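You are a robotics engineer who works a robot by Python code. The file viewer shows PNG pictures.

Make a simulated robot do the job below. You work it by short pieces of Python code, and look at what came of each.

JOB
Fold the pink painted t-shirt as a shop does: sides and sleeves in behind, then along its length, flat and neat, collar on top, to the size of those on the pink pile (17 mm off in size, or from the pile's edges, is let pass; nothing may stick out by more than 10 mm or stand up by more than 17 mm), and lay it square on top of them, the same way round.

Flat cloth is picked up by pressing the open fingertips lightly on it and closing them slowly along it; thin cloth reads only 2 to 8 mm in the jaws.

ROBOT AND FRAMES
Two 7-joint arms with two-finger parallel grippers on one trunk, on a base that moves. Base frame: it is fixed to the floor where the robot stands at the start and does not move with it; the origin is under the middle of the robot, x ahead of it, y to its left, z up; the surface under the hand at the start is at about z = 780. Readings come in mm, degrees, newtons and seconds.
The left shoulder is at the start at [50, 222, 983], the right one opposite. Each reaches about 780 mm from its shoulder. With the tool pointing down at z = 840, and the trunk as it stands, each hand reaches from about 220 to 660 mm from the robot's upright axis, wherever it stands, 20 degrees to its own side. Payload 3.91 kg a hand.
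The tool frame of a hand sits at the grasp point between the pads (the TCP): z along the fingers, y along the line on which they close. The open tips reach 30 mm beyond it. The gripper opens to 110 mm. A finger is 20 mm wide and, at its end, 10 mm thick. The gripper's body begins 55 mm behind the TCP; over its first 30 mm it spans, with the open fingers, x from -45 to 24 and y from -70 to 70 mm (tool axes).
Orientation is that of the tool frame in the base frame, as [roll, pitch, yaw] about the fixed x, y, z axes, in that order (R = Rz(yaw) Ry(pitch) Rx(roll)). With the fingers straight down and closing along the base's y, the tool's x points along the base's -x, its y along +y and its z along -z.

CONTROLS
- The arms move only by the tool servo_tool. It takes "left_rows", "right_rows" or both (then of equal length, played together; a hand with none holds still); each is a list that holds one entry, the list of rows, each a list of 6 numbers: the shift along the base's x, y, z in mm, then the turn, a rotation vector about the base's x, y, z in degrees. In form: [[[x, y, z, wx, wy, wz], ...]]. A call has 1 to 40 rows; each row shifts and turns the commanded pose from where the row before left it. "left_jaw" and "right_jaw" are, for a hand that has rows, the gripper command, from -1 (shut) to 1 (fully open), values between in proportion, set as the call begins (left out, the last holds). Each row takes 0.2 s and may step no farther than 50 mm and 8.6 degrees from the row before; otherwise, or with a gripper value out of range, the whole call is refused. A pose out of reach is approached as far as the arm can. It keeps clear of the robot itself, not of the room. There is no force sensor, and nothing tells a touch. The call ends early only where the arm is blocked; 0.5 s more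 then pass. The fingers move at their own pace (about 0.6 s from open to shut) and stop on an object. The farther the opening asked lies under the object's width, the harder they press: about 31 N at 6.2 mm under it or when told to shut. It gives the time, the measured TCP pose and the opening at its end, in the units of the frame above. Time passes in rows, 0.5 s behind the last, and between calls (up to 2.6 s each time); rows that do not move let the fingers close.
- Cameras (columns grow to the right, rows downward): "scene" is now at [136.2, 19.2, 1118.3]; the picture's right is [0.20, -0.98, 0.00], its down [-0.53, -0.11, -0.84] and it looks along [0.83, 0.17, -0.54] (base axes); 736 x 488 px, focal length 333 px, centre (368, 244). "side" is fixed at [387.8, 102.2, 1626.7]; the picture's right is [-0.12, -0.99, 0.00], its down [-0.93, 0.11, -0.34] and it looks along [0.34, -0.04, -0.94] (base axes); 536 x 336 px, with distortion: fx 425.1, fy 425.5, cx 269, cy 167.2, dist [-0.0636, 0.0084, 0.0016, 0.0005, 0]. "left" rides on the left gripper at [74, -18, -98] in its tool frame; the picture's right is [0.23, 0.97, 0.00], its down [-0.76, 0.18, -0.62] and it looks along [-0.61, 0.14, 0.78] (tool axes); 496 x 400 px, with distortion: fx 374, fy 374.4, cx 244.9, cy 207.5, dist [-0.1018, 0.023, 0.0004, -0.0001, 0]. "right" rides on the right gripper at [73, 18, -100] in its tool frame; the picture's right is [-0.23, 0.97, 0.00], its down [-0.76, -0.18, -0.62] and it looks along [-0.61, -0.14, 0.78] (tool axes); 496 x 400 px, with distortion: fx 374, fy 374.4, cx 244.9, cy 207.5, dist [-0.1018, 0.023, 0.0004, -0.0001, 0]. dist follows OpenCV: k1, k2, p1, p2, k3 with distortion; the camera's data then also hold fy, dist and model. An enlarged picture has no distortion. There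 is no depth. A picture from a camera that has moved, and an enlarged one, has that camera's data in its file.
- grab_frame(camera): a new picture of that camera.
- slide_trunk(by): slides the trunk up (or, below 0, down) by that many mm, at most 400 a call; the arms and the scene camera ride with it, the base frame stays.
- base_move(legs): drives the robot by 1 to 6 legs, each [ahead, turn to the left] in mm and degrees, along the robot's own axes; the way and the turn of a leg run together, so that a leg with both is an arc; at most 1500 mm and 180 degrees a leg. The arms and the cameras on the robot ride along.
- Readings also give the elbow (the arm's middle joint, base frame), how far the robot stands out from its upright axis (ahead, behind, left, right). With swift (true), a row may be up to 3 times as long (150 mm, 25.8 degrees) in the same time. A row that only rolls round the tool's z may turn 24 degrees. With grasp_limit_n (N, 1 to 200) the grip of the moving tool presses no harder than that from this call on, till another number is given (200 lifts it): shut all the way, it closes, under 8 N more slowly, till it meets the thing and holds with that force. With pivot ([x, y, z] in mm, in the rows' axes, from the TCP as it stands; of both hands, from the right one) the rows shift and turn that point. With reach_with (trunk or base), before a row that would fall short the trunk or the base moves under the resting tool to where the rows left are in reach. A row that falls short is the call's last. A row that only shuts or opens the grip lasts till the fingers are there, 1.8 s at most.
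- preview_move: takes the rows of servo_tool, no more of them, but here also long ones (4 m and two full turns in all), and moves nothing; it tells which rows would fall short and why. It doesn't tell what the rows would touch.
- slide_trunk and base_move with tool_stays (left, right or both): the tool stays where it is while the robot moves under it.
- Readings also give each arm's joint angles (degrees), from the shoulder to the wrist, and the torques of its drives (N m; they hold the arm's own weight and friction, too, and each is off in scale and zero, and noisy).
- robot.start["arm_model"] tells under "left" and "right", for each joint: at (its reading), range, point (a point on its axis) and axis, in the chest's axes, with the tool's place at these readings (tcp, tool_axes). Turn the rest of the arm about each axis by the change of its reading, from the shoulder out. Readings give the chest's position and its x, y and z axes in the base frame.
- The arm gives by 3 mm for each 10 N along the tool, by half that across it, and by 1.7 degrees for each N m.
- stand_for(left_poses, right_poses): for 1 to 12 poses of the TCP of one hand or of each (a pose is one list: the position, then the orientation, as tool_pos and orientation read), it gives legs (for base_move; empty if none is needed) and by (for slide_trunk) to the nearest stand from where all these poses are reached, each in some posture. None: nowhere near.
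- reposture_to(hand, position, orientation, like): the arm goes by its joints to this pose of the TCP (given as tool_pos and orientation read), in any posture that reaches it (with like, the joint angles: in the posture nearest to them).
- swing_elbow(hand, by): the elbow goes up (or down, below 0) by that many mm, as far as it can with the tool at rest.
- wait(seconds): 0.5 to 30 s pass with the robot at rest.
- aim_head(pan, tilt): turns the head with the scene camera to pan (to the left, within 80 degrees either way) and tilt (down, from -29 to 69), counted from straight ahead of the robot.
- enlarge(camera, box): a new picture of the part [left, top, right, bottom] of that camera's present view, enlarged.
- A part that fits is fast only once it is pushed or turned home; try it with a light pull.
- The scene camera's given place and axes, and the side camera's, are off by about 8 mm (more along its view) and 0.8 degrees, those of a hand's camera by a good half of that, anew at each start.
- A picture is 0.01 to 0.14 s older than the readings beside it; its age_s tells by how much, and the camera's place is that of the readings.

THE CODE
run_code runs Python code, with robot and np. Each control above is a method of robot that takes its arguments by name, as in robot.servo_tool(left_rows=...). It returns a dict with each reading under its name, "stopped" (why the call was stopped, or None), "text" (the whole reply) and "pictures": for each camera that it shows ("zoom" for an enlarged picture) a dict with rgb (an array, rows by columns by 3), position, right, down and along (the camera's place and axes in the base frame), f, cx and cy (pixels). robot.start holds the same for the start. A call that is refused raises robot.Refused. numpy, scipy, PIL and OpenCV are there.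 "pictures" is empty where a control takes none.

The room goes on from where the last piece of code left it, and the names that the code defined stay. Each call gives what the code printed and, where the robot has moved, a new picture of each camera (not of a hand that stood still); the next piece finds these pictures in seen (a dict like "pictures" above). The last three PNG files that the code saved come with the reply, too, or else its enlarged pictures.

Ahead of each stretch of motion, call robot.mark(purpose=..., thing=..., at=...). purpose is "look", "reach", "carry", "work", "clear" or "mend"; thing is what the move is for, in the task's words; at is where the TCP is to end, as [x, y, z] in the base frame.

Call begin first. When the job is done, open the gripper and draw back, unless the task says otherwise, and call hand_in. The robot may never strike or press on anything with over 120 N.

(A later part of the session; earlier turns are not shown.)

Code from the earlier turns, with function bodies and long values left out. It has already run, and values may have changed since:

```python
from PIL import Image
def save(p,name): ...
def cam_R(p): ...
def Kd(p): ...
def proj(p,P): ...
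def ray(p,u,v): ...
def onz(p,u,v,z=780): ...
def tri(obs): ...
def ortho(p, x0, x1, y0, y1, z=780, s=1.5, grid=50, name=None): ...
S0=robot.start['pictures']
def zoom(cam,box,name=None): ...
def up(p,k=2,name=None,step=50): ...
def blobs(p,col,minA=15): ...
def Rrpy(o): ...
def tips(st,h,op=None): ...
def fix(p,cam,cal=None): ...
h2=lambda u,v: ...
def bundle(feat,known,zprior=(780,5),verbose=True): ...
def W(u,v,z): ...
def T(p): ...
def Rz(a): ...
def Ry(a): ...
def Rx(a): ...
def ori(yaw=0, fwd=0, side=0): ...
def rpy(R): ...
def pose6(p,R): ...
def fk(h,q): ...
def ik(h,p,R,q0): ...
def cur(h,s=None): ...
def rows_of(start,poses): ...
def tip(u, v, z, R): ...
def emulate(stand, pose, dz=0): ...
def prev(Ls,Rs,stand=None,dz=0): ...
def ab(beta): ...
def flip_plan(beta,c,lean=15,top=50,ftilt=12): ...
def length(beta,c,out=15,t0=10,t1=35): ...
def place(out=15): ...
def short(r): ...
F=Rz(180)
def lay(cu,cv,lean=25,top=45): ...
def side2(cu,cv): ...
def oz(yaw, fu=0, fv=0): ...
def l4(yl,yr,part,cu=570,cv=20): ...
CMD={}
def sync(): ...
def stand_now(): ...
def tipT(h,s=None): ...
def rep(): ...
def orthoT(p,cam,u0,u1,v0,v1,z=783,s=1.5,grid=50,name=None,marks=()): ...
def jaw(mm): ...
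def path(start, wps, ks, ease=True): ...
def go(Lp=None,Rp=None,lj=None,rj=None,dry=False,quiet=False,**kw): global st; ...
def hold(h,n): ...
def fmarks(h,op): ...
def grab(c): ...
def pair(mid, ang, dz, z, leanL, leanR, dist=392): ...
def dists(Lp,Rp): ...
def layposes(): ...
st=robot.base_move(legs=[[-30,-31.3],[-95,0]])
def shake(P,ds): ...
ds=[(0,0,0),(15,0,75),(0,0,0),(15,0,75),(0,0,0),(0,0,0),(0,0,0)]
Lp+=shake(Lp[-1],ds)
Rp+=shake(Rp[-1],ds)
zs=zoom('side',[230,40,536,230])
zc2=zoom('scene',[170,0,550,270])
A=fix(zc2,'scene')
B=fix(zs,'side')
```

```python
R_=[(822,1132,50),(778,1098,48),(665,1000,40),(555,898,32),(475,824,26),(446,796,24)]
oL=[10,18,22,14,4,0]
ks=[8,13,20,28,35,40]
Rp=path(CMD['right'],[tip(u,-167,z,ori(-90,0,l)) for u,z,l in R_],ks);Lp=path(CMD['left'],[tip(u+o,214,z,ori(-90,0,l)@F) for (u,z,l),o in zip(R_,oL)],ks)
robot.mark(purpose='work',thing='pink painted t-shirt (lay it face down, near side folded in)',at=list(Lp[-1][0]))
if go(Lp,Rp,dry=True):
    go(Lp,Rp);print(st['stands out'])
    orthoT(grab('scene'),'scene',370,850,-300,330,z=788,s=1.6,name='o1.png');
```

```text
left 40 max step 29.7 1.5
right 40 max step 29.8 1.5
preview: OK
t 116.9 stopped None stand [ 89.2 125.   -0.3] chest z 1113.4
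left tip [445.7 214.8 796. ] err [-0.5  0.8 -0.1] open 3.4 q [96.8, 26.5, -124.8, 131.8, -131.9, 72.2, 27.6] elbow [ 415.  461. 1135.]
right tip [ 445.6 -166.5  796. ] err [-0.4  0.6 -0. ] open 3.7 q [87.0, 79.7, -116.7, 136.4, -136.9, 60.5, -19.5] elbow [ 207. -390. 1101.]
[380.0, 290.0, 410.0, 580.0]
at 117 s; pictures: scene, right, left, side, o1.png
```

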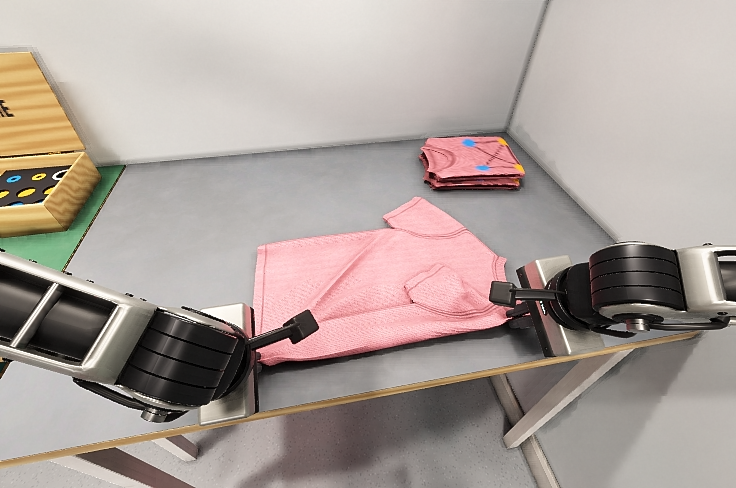

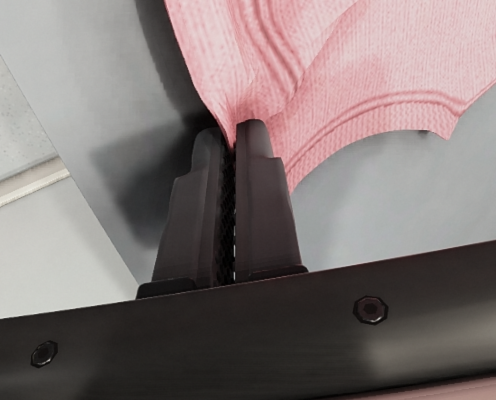

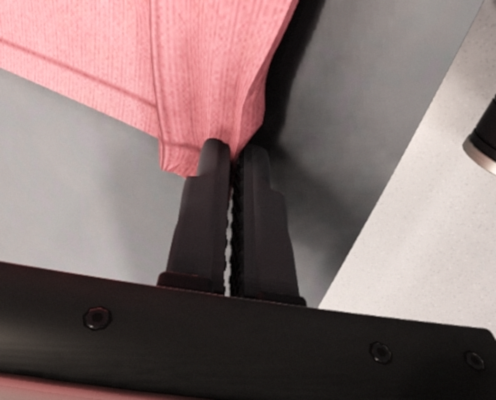

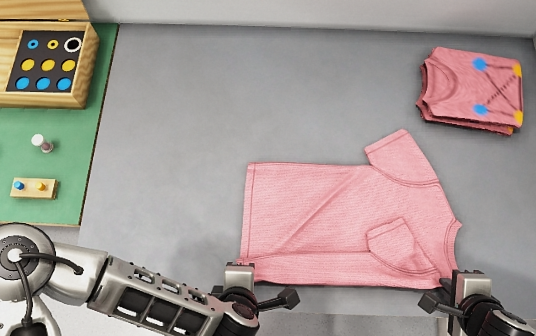

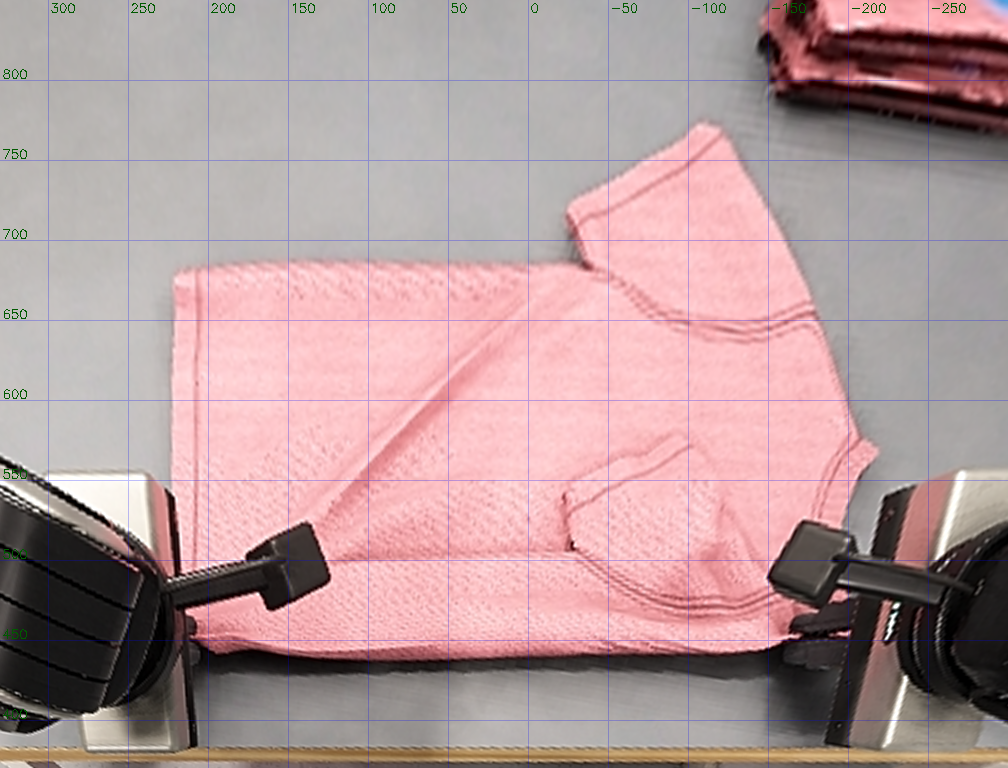

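```python
za_=zoom('scene',[380,240,530,340],'z1.png')
zb_=zoom('side',[350,200,470,300],'z2.png')
zc_=zoom('scene',[235,215,425,375],'z3.png')
```

```text
at 117 s; pictures: z1.png, z2.png, z3.png
```

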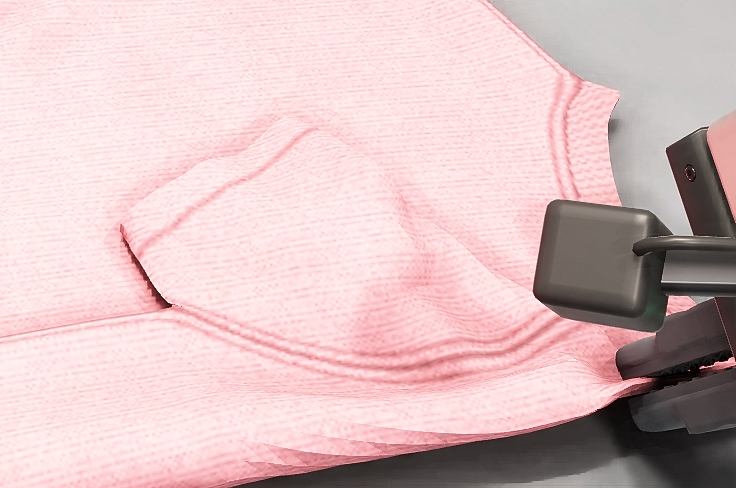

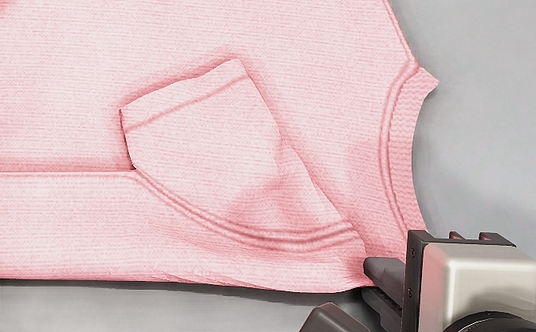

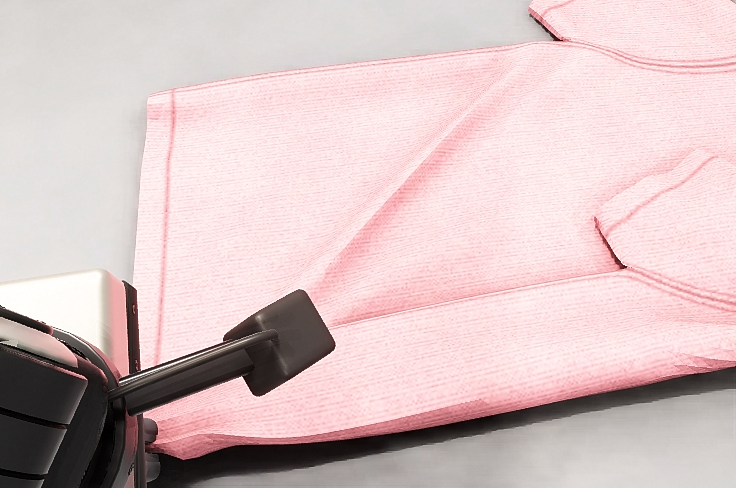

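```python
Lp=hold('left',2)+path(CMD['left'],[tip(448,214,832,ori(-90,0,20)@F),tip(500,213,880,ori(-90,0,8)@F),tip(605,210,890,ori(-90,0,-4)@F)],[4,8,14])
Rp=hold('right',2)+path(CMD['right'],[tip(448,-166,832,ori(-90,0,18)),tip(520,-145,885,ori(-90,0,6)),tip(690,-108,890,ori(-90,0,0))],[4,8,14])
robot.mark(purpose='reach',thing='far sleeve and far hem corner of the pink painted t-shirt',at=list(tip(760,-108,890,ori(-90))[0]))
go(Lp,Rp,lj=36,rj=36);print(st['stands out'])
S3={c:grab(c) for c in('scene','side')}
orthoT(S3['scene'],'scene',370,850,-300,330,z=788,s=1.6,name='o1.png');
orthoT(S3['side'],'side',370,850,-300,330,z=788,s=1.6,name='o2.png');
```

```text
t 120.9 stopped None stand [ 89.2 125.   -0.3] chest z 1113.1
left tip [604.1 210.2 890.1] err [-1.   0.3  0.1] open 36.3 q [100.4, 18.7, -108.1, 72.5, -72.8, 81.4, -39.2] elbow [ 426.  421. 1159.]
right tip [ 688.7 -107.2  889.4] err [-1.3  0.7 -0.6] open 35.6 q [94.7, 23.9, -102.5, 48.7, -79.6, 84.8, -66.5] elbow [ 418. -205. 1131.]
[660.0, 290.0, 370.0, 390.0]
at 121 s; pictures: scene, right, left, side, o1.png, o2.png
```

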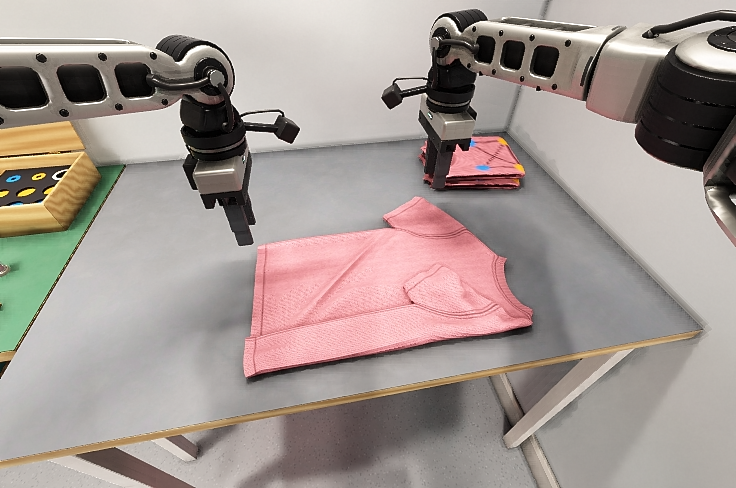

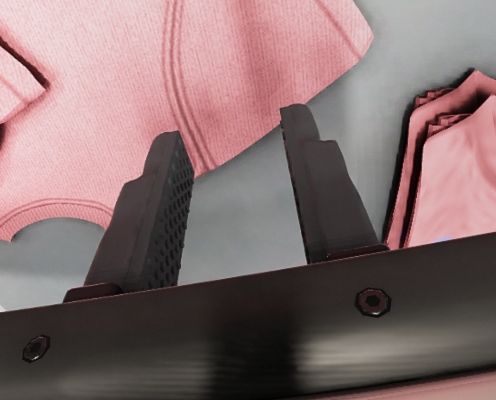

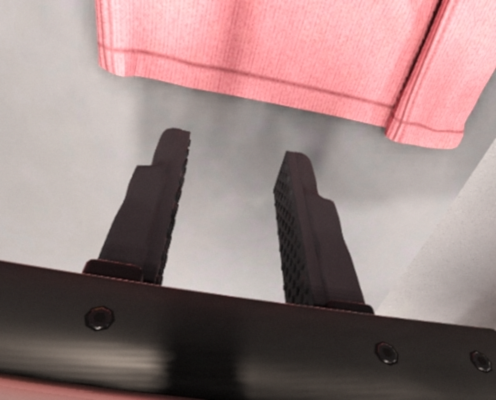

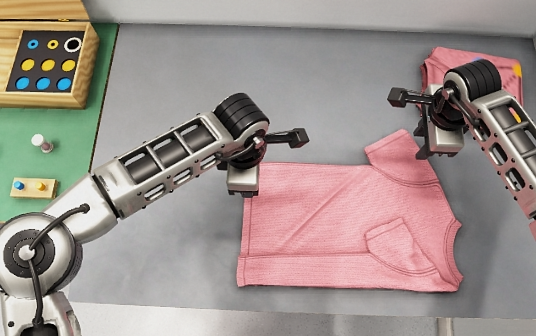

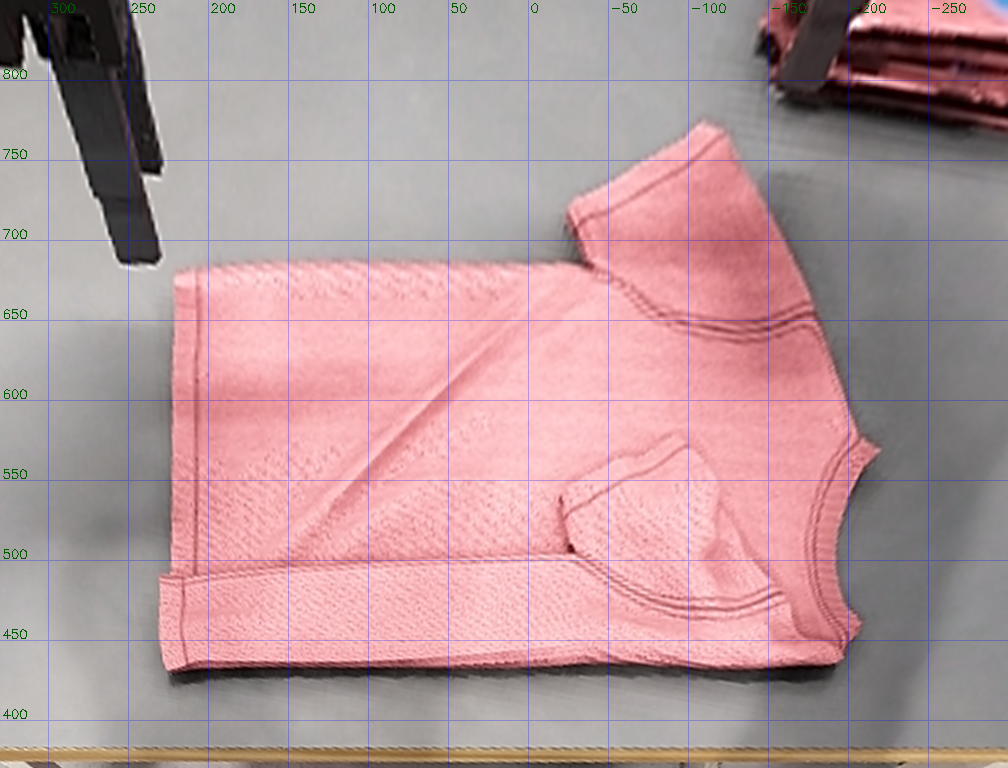

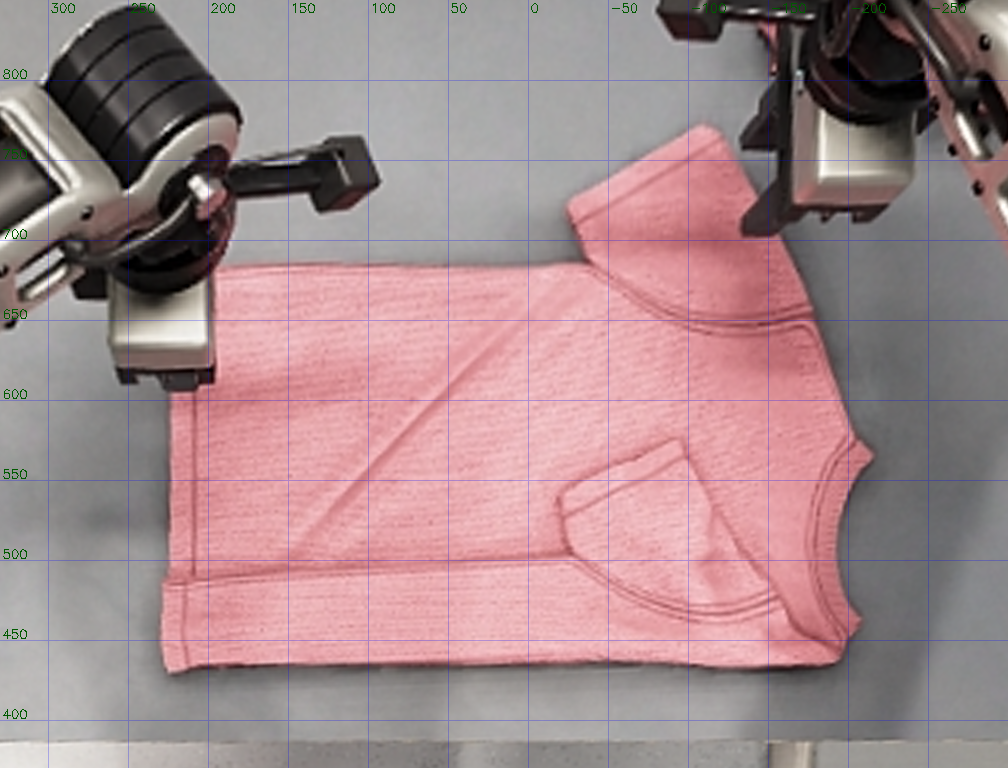

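```python
st=robot.base_move(legs=[[78,0]]);sync()
RL=ori(-90,0,-4)@F;RR=ori(-90,0,-3)
Lp=path(CMD['left'],[tip(673,206,812,RL)],[7]);Rp=path(CMD['right'],[tip(761,-112,812,RR)],[7])
robot.mark(purpose='reach',thing='far sleeve and far hem corner of the pink painted t-shirt',at=list(Rp[-1][0]))
go(Lp,Rp)
a=orthoT(grab('left'),'left',620,740,150,270,z=786,s=4,grid=20,marks=fmarks('left',36))
b=orthoT(grab('right'),'right',690,810,-170,-50,z=785,s=4,grid=20,marks=fmarks('right',36))
Image.fromarray(np.hstack([a,b])).save('o2.png')
```

```text
t 124.2 stopped None stand [168.8 123.   -0.3] chest z 1113.1
left tip [673.3 205.8 812.2] err [ 0.3 -0.2  0.2] open 36.3 q [92.7, 17.5, -111.0, 72.4, -77.7, 74.0, -37.7] elbow [ 509.  414. 1119.]
right tip [ 761.3 -111.6  811.4] err [ 0.2  0.4 -0.6] open 35.6 q [86.2, 20.8, -103.3, 41.7, -80.4, 80.3, -70.1] elbow [ 501. -189. 1090.]
at 124 s; pictures: scene, right, left, side, o2.png
```

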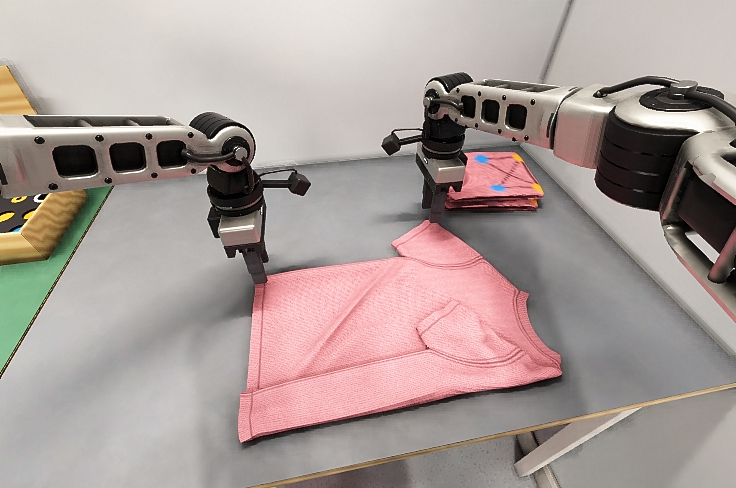

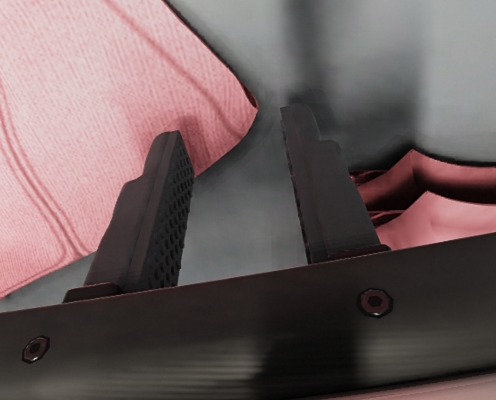

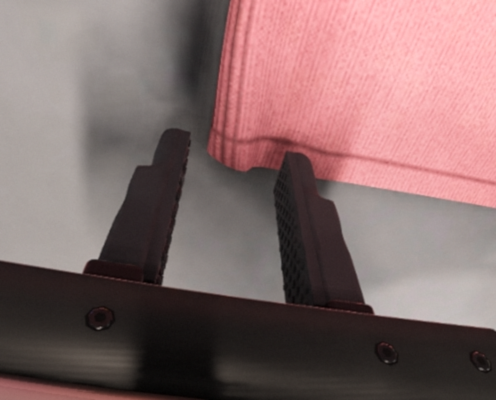

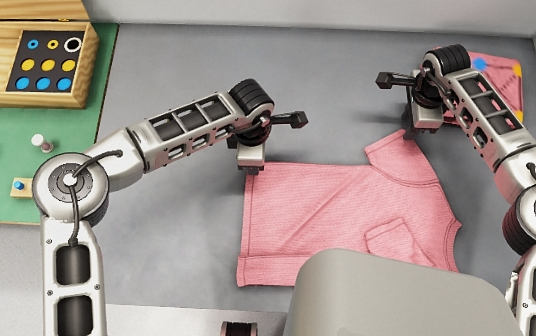

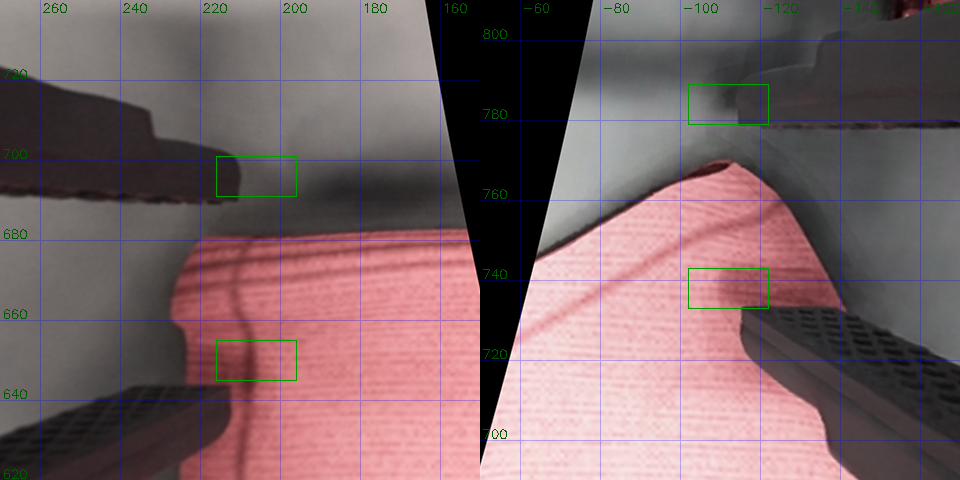

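```python
Lp=path(CMD['left'],[tip(670,208,780.3,RL)],[5]);Rp=path(CMD['right'],[tip(759,-114,780.3,RR)],[5])
robot.mark(purpose='reach',thing='far sleeve and far hem corner of the pink painted t-shirt',at=list(Rp[-1][0]))
go(Lp,Rp)
Lp=path(CMD['left'],[tip(664,208,780.8,RL)],[10],ease=False);Rp=path(CMD['right'],[tip(748,-114,780.8,RR)],[10],ease=False)
go(Lp,Rp,lj=0,rj=0,grasp_limit_n=7.5)
```

```text
t 125.6 stopped None stand [168.8 123.   -0.3] chest z 1113.2
left tip [670.1 207.5 782.3] err [ 0.1 -0.5  2. ] open 36.3 q [89.5, 17.1, -112.1, 71.5, -79.7, 71.2, -37.6] elbow [ 510.  412. 1103.]
right tip [ 759.9 -113.9  781.1] err [0.7 0.1 0.8] open 35.6 q [82.9, 19.7, -103.5, 38.9, -80.9, 77.4, -71.6] elbow [ 500. -183. 1073.]
t 128.0 stopped None stand [168.8 123.   -0.3] chest z 1113.1
left tip [663.7 207.9 782.5] err [-0.2 -0.2  1.7] open 6.5 q [89.8, 17.8, -112.3, 73.3, -79.8, 71.2, -36.5] elbow [ 508.  416. 1105.]
right tip [ 747.9 -113.4  781.8] err [-0.2  0.7  1. ] open 3.4 q [83.8, 23.2, -104.0, 46.4, -81.7, 76.8, -67.7] elbow [ 496. -201. 1078.]
at 128 s; pictures: scene, right, left, side
```

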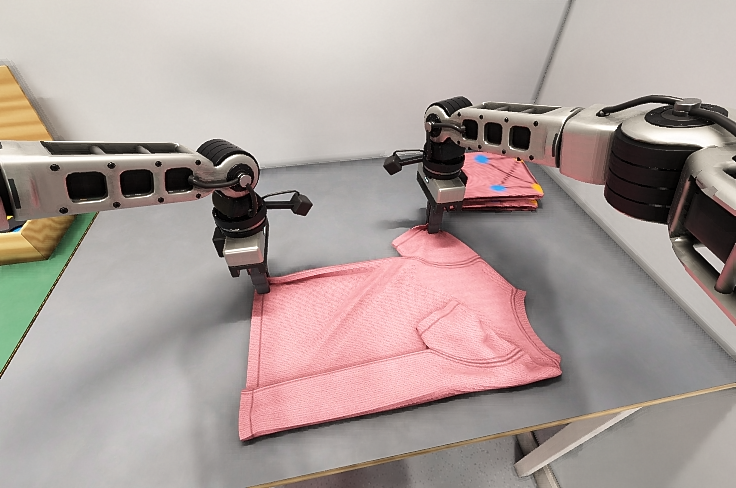

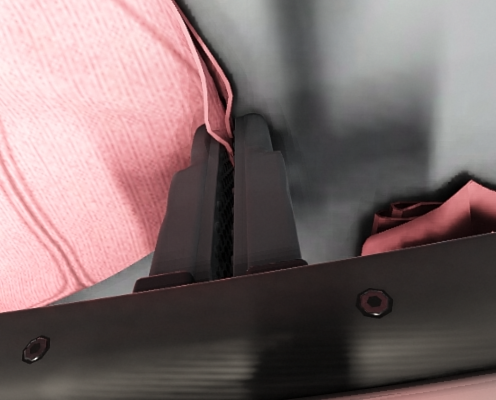

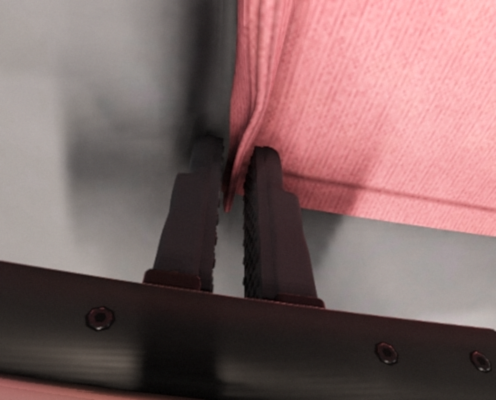

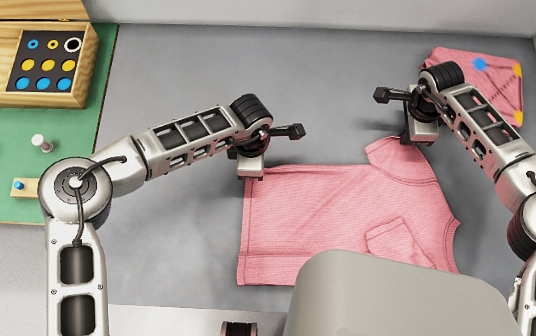

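```python
def arc(u0,z0,u1,z1,H,v,Rf,n):
    out=[]
    for i in range(1,n+1):
        t=i/n;t=0.5*t+0.5*(0.5-0.5*np.cos(np.pi*t));th=np.pi*t
        c=(1-np.cos(th))/2
        u=u0+(u1-u0)*(0.8*c+0.2*t);z=z0+(z1-z0)*c+H*np.sin(th)
        out.append(tip(u,v,z,Rf(t)))
    return out
n=24
Lp=hold('left',2)+arc(664,781,566,800,52,208,lambda t:ori(-90,0,-4+29*t)@F,n)
Rp=hold('right',2)+arc(748,781,484,812,128,-114,lambda t:ori(-90,0,-3+(24*np.sin(np.pi*t*0.8))*t+0*t),n)
print([T(p+R[:,2]*30).round().tolist() for p,R in Rp[2::3]],T(Rp[-1][1][:,2]))
robot.mark(purpose='work',thing='far side and sleeve of the pink painted t-shirt (fold in)',at=list(Rp[-1][0]))
if go(Lp,Rp,dry=True):
    go(Lp,Rp,lj=0,rj=0,grasp_limit_n=20);print(st['stands out'])
    orthoT(grab('scene'),'scene',370,750,-300,330,z=790,s=1.6,name='o1.png');
```

```text
[[747.0, -114.0, 790.0], [735.0, -114.0, 828.0], [706.0, -114.0, 874.0], [656.0, -114.0, 912.0], [596.0, -114.0, 925.0], [541.0, -114.0, 907.0], [505.0, -114.0, 870.0], [488.0, -114.0, 832.0]] [ 1.92639216e-01  3.88974906e-17 -9.81269653e-01]
left 26 max step 9.0 1.6
right 26 max step 22.1 1.8
preview: OK
t 133.7 stopped None stand [168.8 123.   -0.3] chest z 1113.1
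left tip [565.6 207.7 799.5] err [-0.3 -0.3 -0.5] open 2.8 q [98.6, 25.8, -124.0, 124.1, -127.8, 67.4, 20.9] elbow [ 493.  457. 1143.]
right tip [ 483.9 -114.   812. ] err [-0.1 -0.  -0. ] open 2.8 q [91.9, 68.8, -114.6, 139.4, -118.6, 71.7, -14.5] elbow [ 340. -372. 1109.]
[410.0, 290.0, 400.0, 560.0]
at 134 s; pictures: scene, right, left, side, o1.png
```

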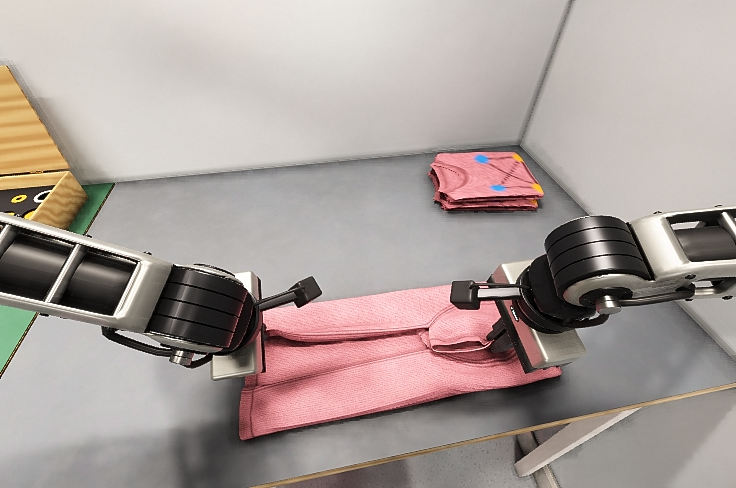

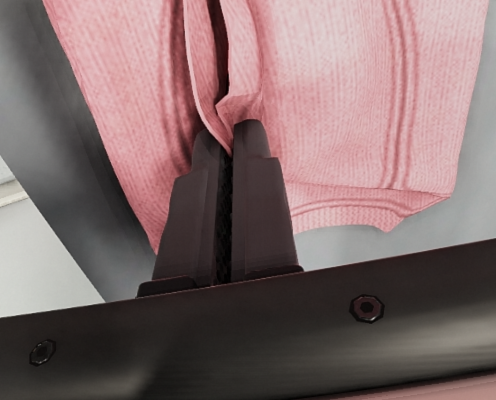

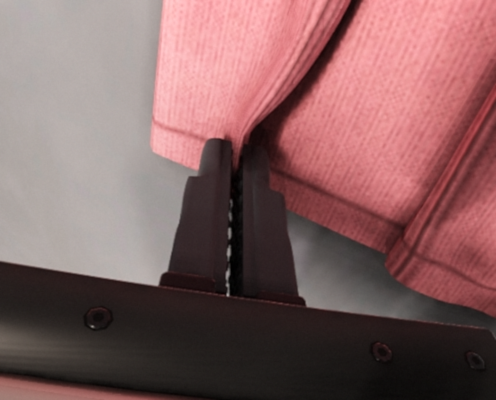

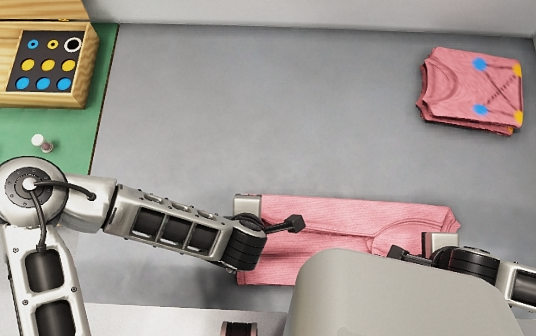

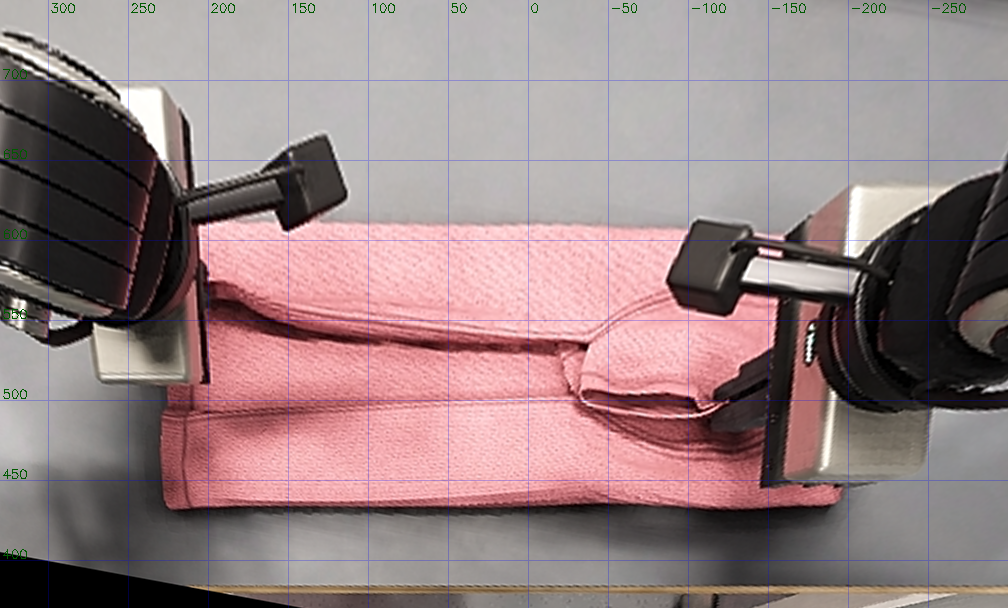

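```python
zs=zoom('side',[225,170,475,300])
orthoT(zs,'side',400,660,-260,260,z=788,s=2.2,grid=20,name='o1.png');
a=orthoT(grab('left'),'left',500,640,130,270,z=788,s=3.5,grid=20)
b=orthoT(grab('right'),'right',500,640,-230,-90,z=788,s=3.5,grid=20)
Image.fromarray(np.hstack([a,b])).save('o2.png')
zoom('scene',[390,270,570,410],'z1.png');
```

```text
at 134 s; pictures: o1.png, o2.png, z1.png
```

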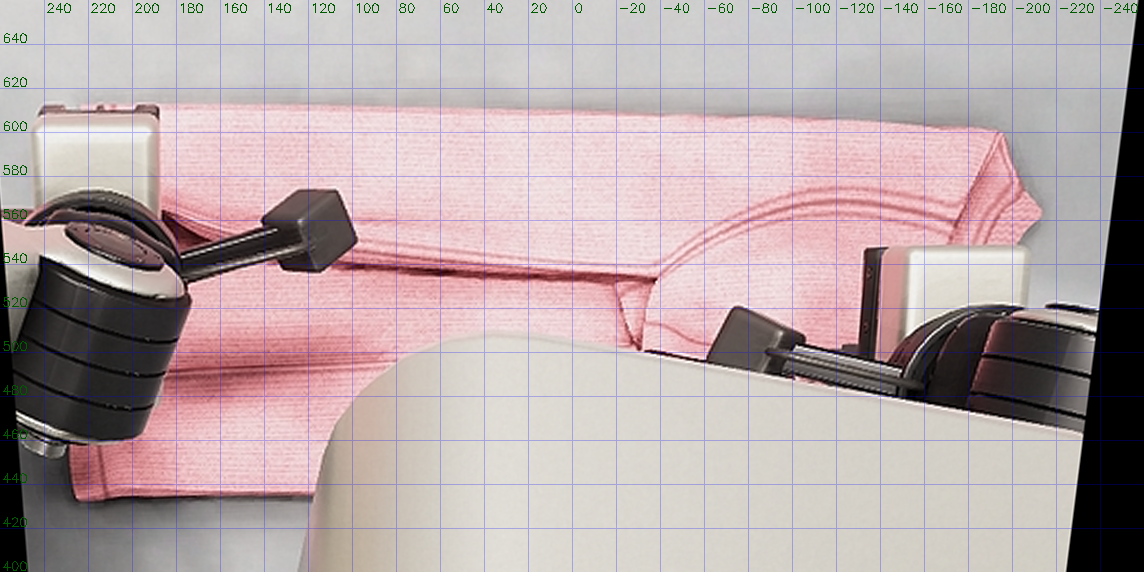

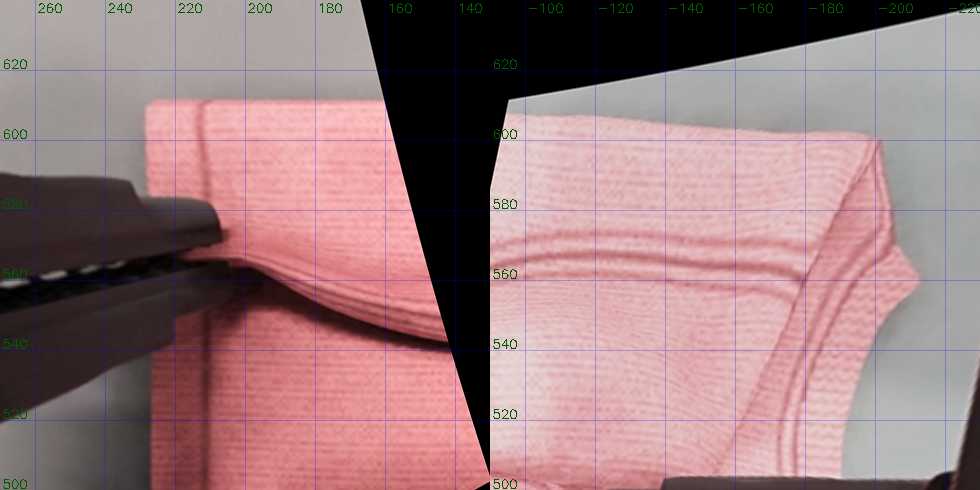

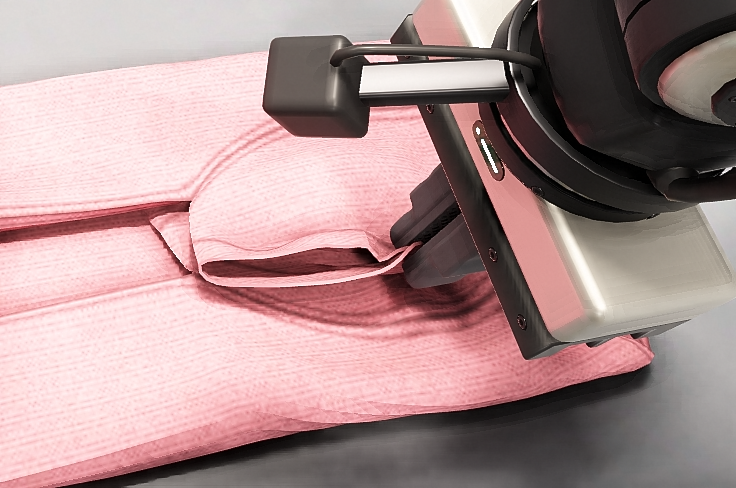

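```python
Lp=path(CMD['left'],[tip(565,208,797,ori(-90,0,25)@F)],[3]);Rp=path(CMD['right'],[tip(483,-114,805,ori(-90,0,11))],[3])
robot.mark(purpose='clear',thing='far side of the pink painted t-shirt',at=list(Rp[-1][0]))
go(Lp,Rp,quiet=True)
Lp=hold('left',2)+path(CMD['left'],[tip(552,208,806,ori(-90,0,22)@F),tip(540,210,850,ori(-90,0,12)@F),tip(580,200,930,ori(-90,0,0)@F)],[3,7,11])
Rp=hold('right',2)+path(CMD['right'],[tip(464,-114,807,ori(-90,0,4)),tip(460,-118,850,ori(-90,0,0)),tip(480,-150,930,ori(-90,0,0))],[3,7,11])
go(Lp,Rp,lj=26,rj=26);print(st['stands out'])
orthoT(grab('scene'),'scene',370,750,-300,330,z=790,s=1.6,name='o1.png');
zoom('scene',[390,270,580,420],'z1.png');zoom('scene',[225,280,445,450],'z2.png');
```

```text
t 138.3 stopped None stand [168.8 123.   -0.3] chest z 1112.9
left tip [579.8 199.1 930.2] err [-0.2 -0.9  0.2] open 25.7 q [110.8, 27.5, -108.0, 104.3, -73.8, 78.1, -17.5] elbow [ 477.  463. 1204.]
right tip [ 480.  -150.   930.5] err [-0.  -0.1  0.5] open 25.7 q [109.9, 74.6, -102.9, 132.9, -81.8, 91.0, -32.6] elbow [ 308. -383. 1142.]
[470.0, 290.0, 410.0, 570.0]
at 138 s; pictures: scene, right, left, side, o1.png, z1.png, z2.png
```

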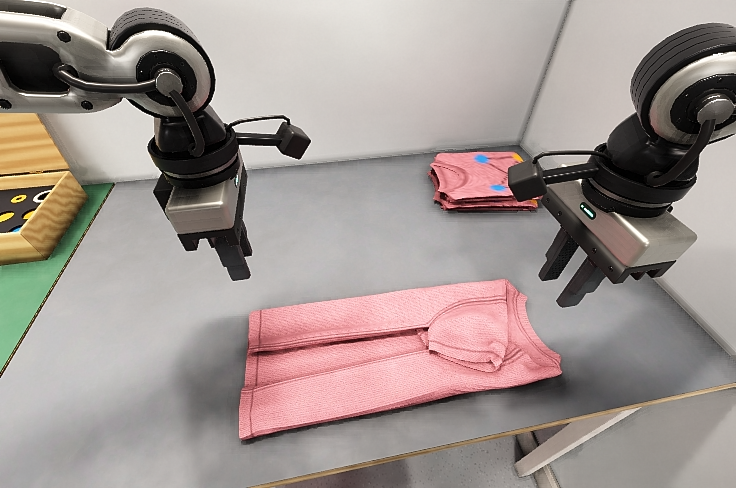

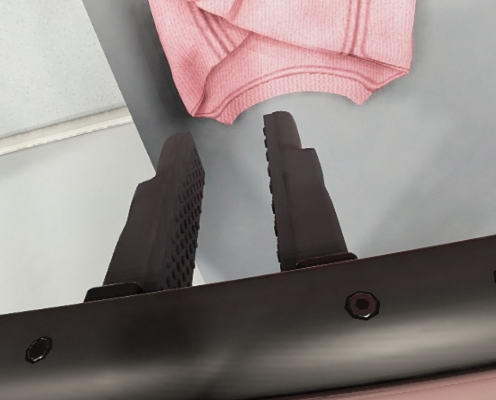

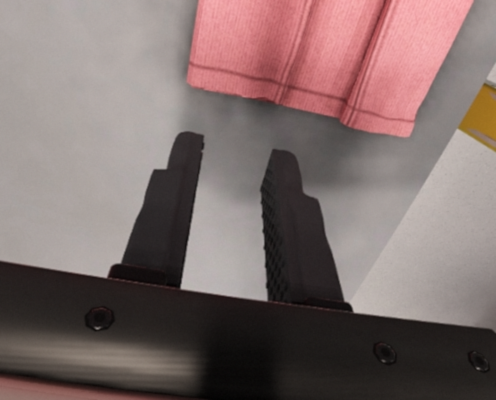

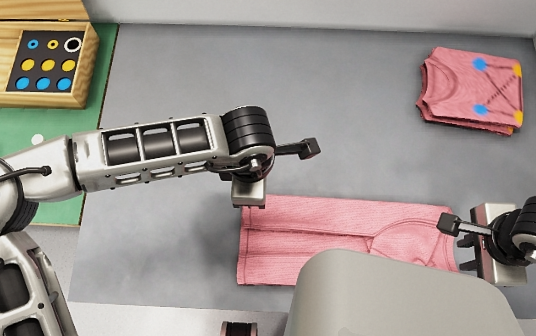

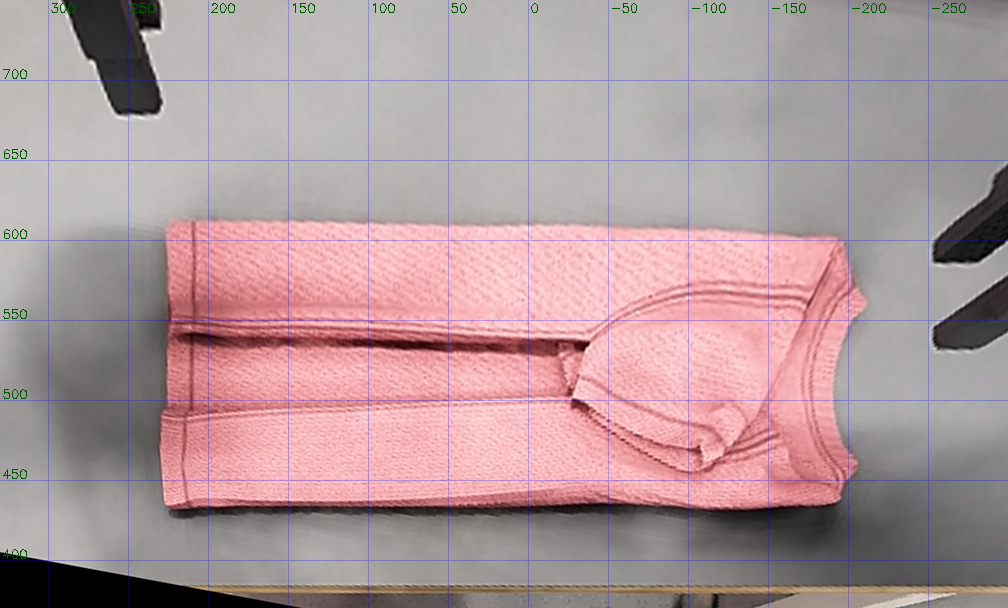

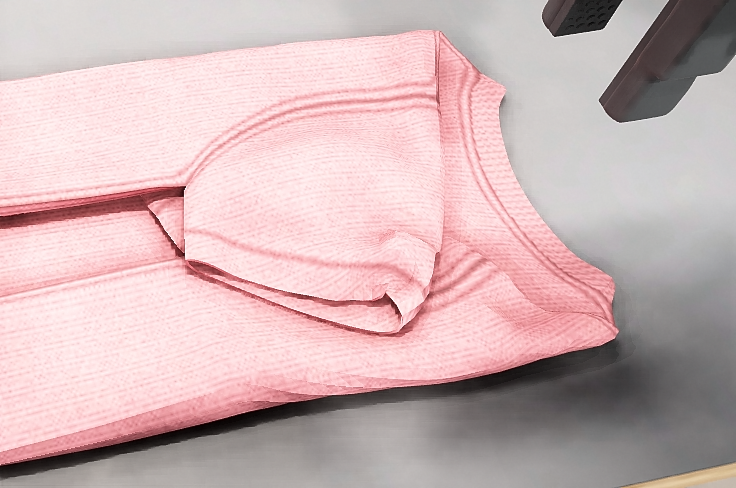

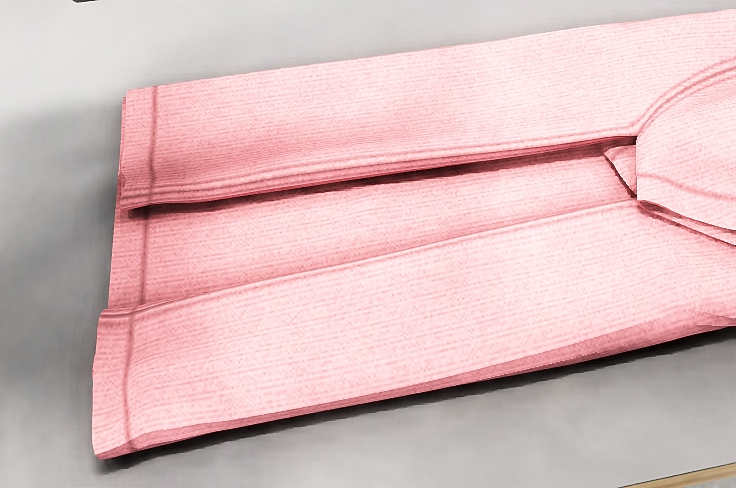

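```python
z1_=zoom('scene',[390,270,580,420]);z2_=zoom('scene',[225,280,445,450])
zr=zoom('right',[130,0,430,140],'z1.png');zl=zoom('left',[170,0,480,150],'z2.png');zs=zoom('side',[345,185,475,285],'z3.png')
```

```text
at 138 s; pictures: z1.png, z2.png, z3.png
```

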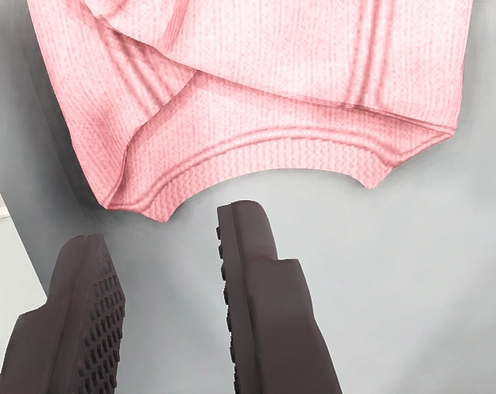

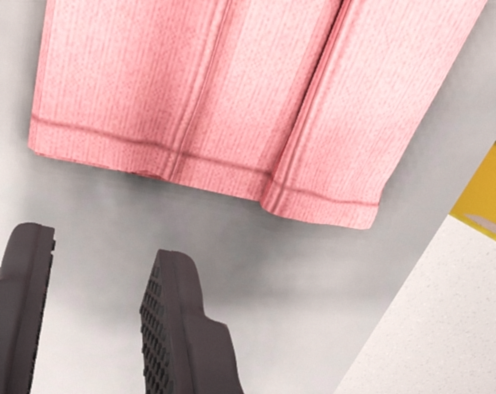

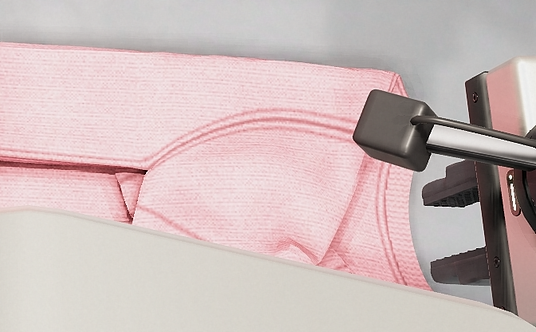

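```python
A1=fix(z1_,'scene');A2=fix(z2_,'scene');Rr_=fix(zr,'right');Ll=fix(zl,'left');Ss=fix(zs,'side')
for n,o in [('col far',[(A1,505,87),(Rr_,370,188)]),('col near',[(A1,613,283),(Rr_,162,222)]),('sh far',[(A1,439,31),(Rr_,456,128),(Ss,395,72)]),('sh near',[(A1,619,335),(Rr_,104,208)]),
 ('armhole far',[(A1,437,94),(Rr_,366,108)]),('pit far',[(A1,184,190),(Ss,146,171)]),('low far',[(A1,185,260),(Ss,132,221)]),('low near',[(A1,147,205),(Ss,114,174)]),
 ('hem far stitch',[(A2,156,87),(Ll,32,116)]),('hem farflap',[(A2,152,192),(Ll,181,154)]),('hem nearflap',[(A2,133,315),(Ll,289,187)]),('hem near stitch',[(A2,129,440),(Ll,379,206)])]:
    X,e=tri(o);print(n,T(X).round(1),np.round(e,1))
```

```text
col far [ 562.4 -215.6  786. ] [0.7 0.7]
col near [ 460.2 -211.5  782.2] [0.7 0.7]
sh far [ 599.4 -194.6  790.2] [1.6 0.  1.6]
sh near [ 436.1 -194.3  790.7] [0.3 0.3]
armhole far [ 560.1 -175.2  793.2] [0.5 0.5]
pit far [532.4 -36.8 792.3] [0. 0.]
low far [503.6 -29.2 783.7] [0. 0.]
low near [530.7 -19.  787.4] [0.3 0.3]
hem far stitch [610.1 208.9 790.9] [1. 1.]
hem farflap [540.4 205.9 804.7] [1.8 1.8]
hem nearflap [484.2 212.  801.1] [1.2 1.2]
hem near stitch [434.7 212.3 797.8] [1.8 1.8]
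at 138 s; pictures: none, as the robot has not moved
```

```python
sd_=fix(S0['side'],'side');p0,Rq=cur('right',robot.start)
for z in (1130,1160,1190):
    print(z,'box',(Rq.T@(onz(sd_,450,206,z)-p0)).round(),'cam',(Rq.T@(onz(sd_,480,335,z)-p0)).round(),(Rq.T@(onz(sd_,480,312,z)-p0)).round())
# camera housing of the left hand from the present scene and side views
pl_,Rl_=cur('left');sc=fix(grab('scene'),'scene');sd=fix(grab('side'),'side')
X,e=tri([(sc,293,141),(sd,311,150)]);print('left cam centre',(Rl_.T@(X-pl_)).round(),e)
def ol(fu,fv): return oz(180,fu,fv)
def orr(fu,fv): return oz(0,fu,fv)
def foldposes(part):
    if part==0:
        Lp=[tip(600,100,930,oz(135)),tip(588,-188,830,ol(-6,6)),tip(588,-188,781,ol(-6,6)),tip(588,-40,935,ol(-6,-5))]
        Rp=[tip(520,-100,930,oz(-45)),tip(447,-190,830,orr(10,6)),tip(447,-190,781,orr(10,6)),tip(447,-40,935,orr(12,-5))]
    else:
        Lp=[tip(590,150,930,oz(135)),tip(588,-40,935,ol(-6,-5)),tip(590,20,972,ol(-6,-10)),tip(590,110,900,ol(-6,-18)),tip(591,196,808,ol(-6,-22))]
        Rp=[tip(480,-100,930,oz(-45)),tip(447,-40,935,orr(12,-5)),tip(449,20,972,orr(12,-10)),tip(450,110,900,orr(12,-18)),tip(450,196,808,orr(12,-22))]
    return Lp,Rp
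for s in [(169,123,-30),(169,123,-35),(169,123,-40)]: print('start',s,short(prev(*foldposes(0),s)))
for s in [(169,123,0),(110,165,-10),(85,182,-10),(85,182,-5),(85,182,0),(85,182,-20),(110,165,0),(100,123,0),(120,160,-5)]: print('end',s,short(prev(*foldposes(1),s)))
```

```text
1130 box [-47.   1. -83.] cam [ 99.   4. -83.] [ 76.  -2. -83.]
1160 box [ -41.   15. -113.] cam [  96.   18. -113.] [  74.   12. -113.]
1190 box [ -35.   29. -143.] cam [  94.   32. -143.] [  73.   26. -143.]
left cam centre [  84.  -17. -114.] [2.1361974841495805, 2.136197484149528]
start (169, 123, -30) left hand would fall short: row 3 (row 3: joint 2 at its end (1 is at the shoulder); short by 5.0 mm and 0.0 degrees
start (169, 123, -35) OK
start (169, 123, -40) OK
end (169, 123, 0) right hand would fall short: row 2 (row 2: joint 4 at its end (1 is at the shoulder); short by 22.0 mm and 14.0 degrees
end (110, 165, -10) OK
end (85, 182, -10) left hand would fall short: row 2 (row 2: joint 2 at its end (1 is at the shoulder); short by 28.0 mm and 7.0 degrees
end (85, 182, -5) left hand would fall short: row 2, 3 (row 2: joint 2 at its end (1 is at the shoulder); short by 60.0 mm and 15.0 degrees
end (85, 182, 0) left hand would fall short: row 2, 3 (row 2: joint 2 at its end (1 is at the shoulder); short by 92.0 mm and 22.0 degrees
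end (85, 182, -20) OK
end (110, 165, 0) left hand would fall short: row 2, 3 (row 2: joint 2 at its end (1 is at the shoulder); short by 53.0 mm and 13.0 degrees
end (100, 123, 0) left hand would fall short: row 2 (row 2: joint 2 at its end (1 is at the shoulder); short by 20.0 mm and 5.0 degrees
end (120, 160, -5) left hand would fall short: row 2 (row 2: joint 2 at its end (1 is at the shoulder); short by 7.0 mm and 2.0 degrees
at 138 s; pictures: scene, side
```

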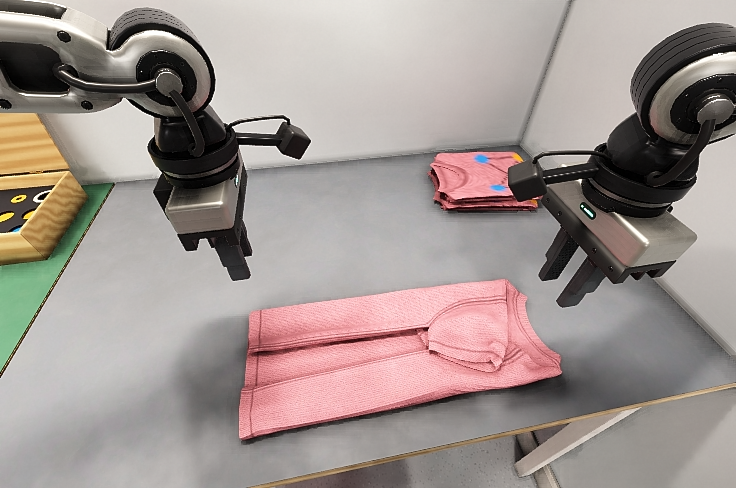

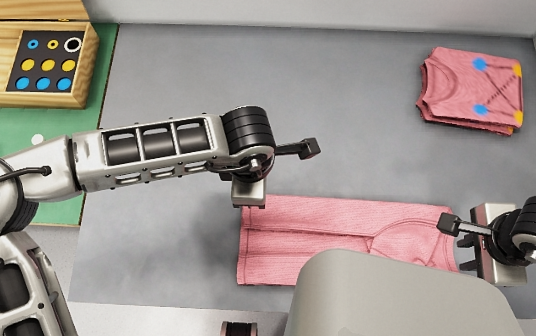

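```python
def pre(pose,turn):
    # where a pose must be now so that it lands on 'pose' after the base has turned by 'turn'
    c=np.array(st['chest position'],float);c[2]=0;Q=Rz(-turn)
    return (c+Q@(pose[0]-c),Q@pose[1])
RL=ol(-3,6);RR=orr(6,6)
Lt=pre(tip(588,-180,880,RL),-37);Rt=pre(tip(447,-182,880,RR),-37)
Lp=path(CMD['left'],[tip(640,165,915,oz(153,0,0)),Lt],[10,20]);Rp=path(CMD['right'],[tip(530,-60,915,oz(-27)),Rt],[10,20])
robot.mark(purpose='reach',thing='shoulder corners of the pink painted t-shirt',at=list(tip(447,-190,815,RR)[0]))
if go(Lp,Rp,dry=True):
    go(Lp,Rp,lj=38,rj=42);print(st['stands out'])
    c=T(st['chest position']);e=T(st['right_elbow']);print('elbow radius',np.linalg.norm((e-c)[:2]))
```

```text
left 20 max step 8.9 8.4
right 20 max step 14.4 8.5
preview: OK
t 142.7 stopped None stand [168.8 123.   -0.3] chest z 1113.4
left tip [686.1 133.3 879.4] err [ 0.8 -0.4 -0.6] open 37.8 q [102.2, -0.7, -119.2, 55.0, -59.6, 80.4, 85.3] elbow [ 511.  321. 1167.]
right tip [574.3  46.8 879.8] err [ 0.5 -0.5 -0.2] open 41.9 q [95.1, 34.5, -99.2, 109.2, -86.8, 74.4, -143.6] elbow [ 472. -254. 1133.]
[600.0, 290.0, 290.0, 440.0]
elbow radius 483.32616316520665
at 143 s; pictures: scene, right, left, side
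```

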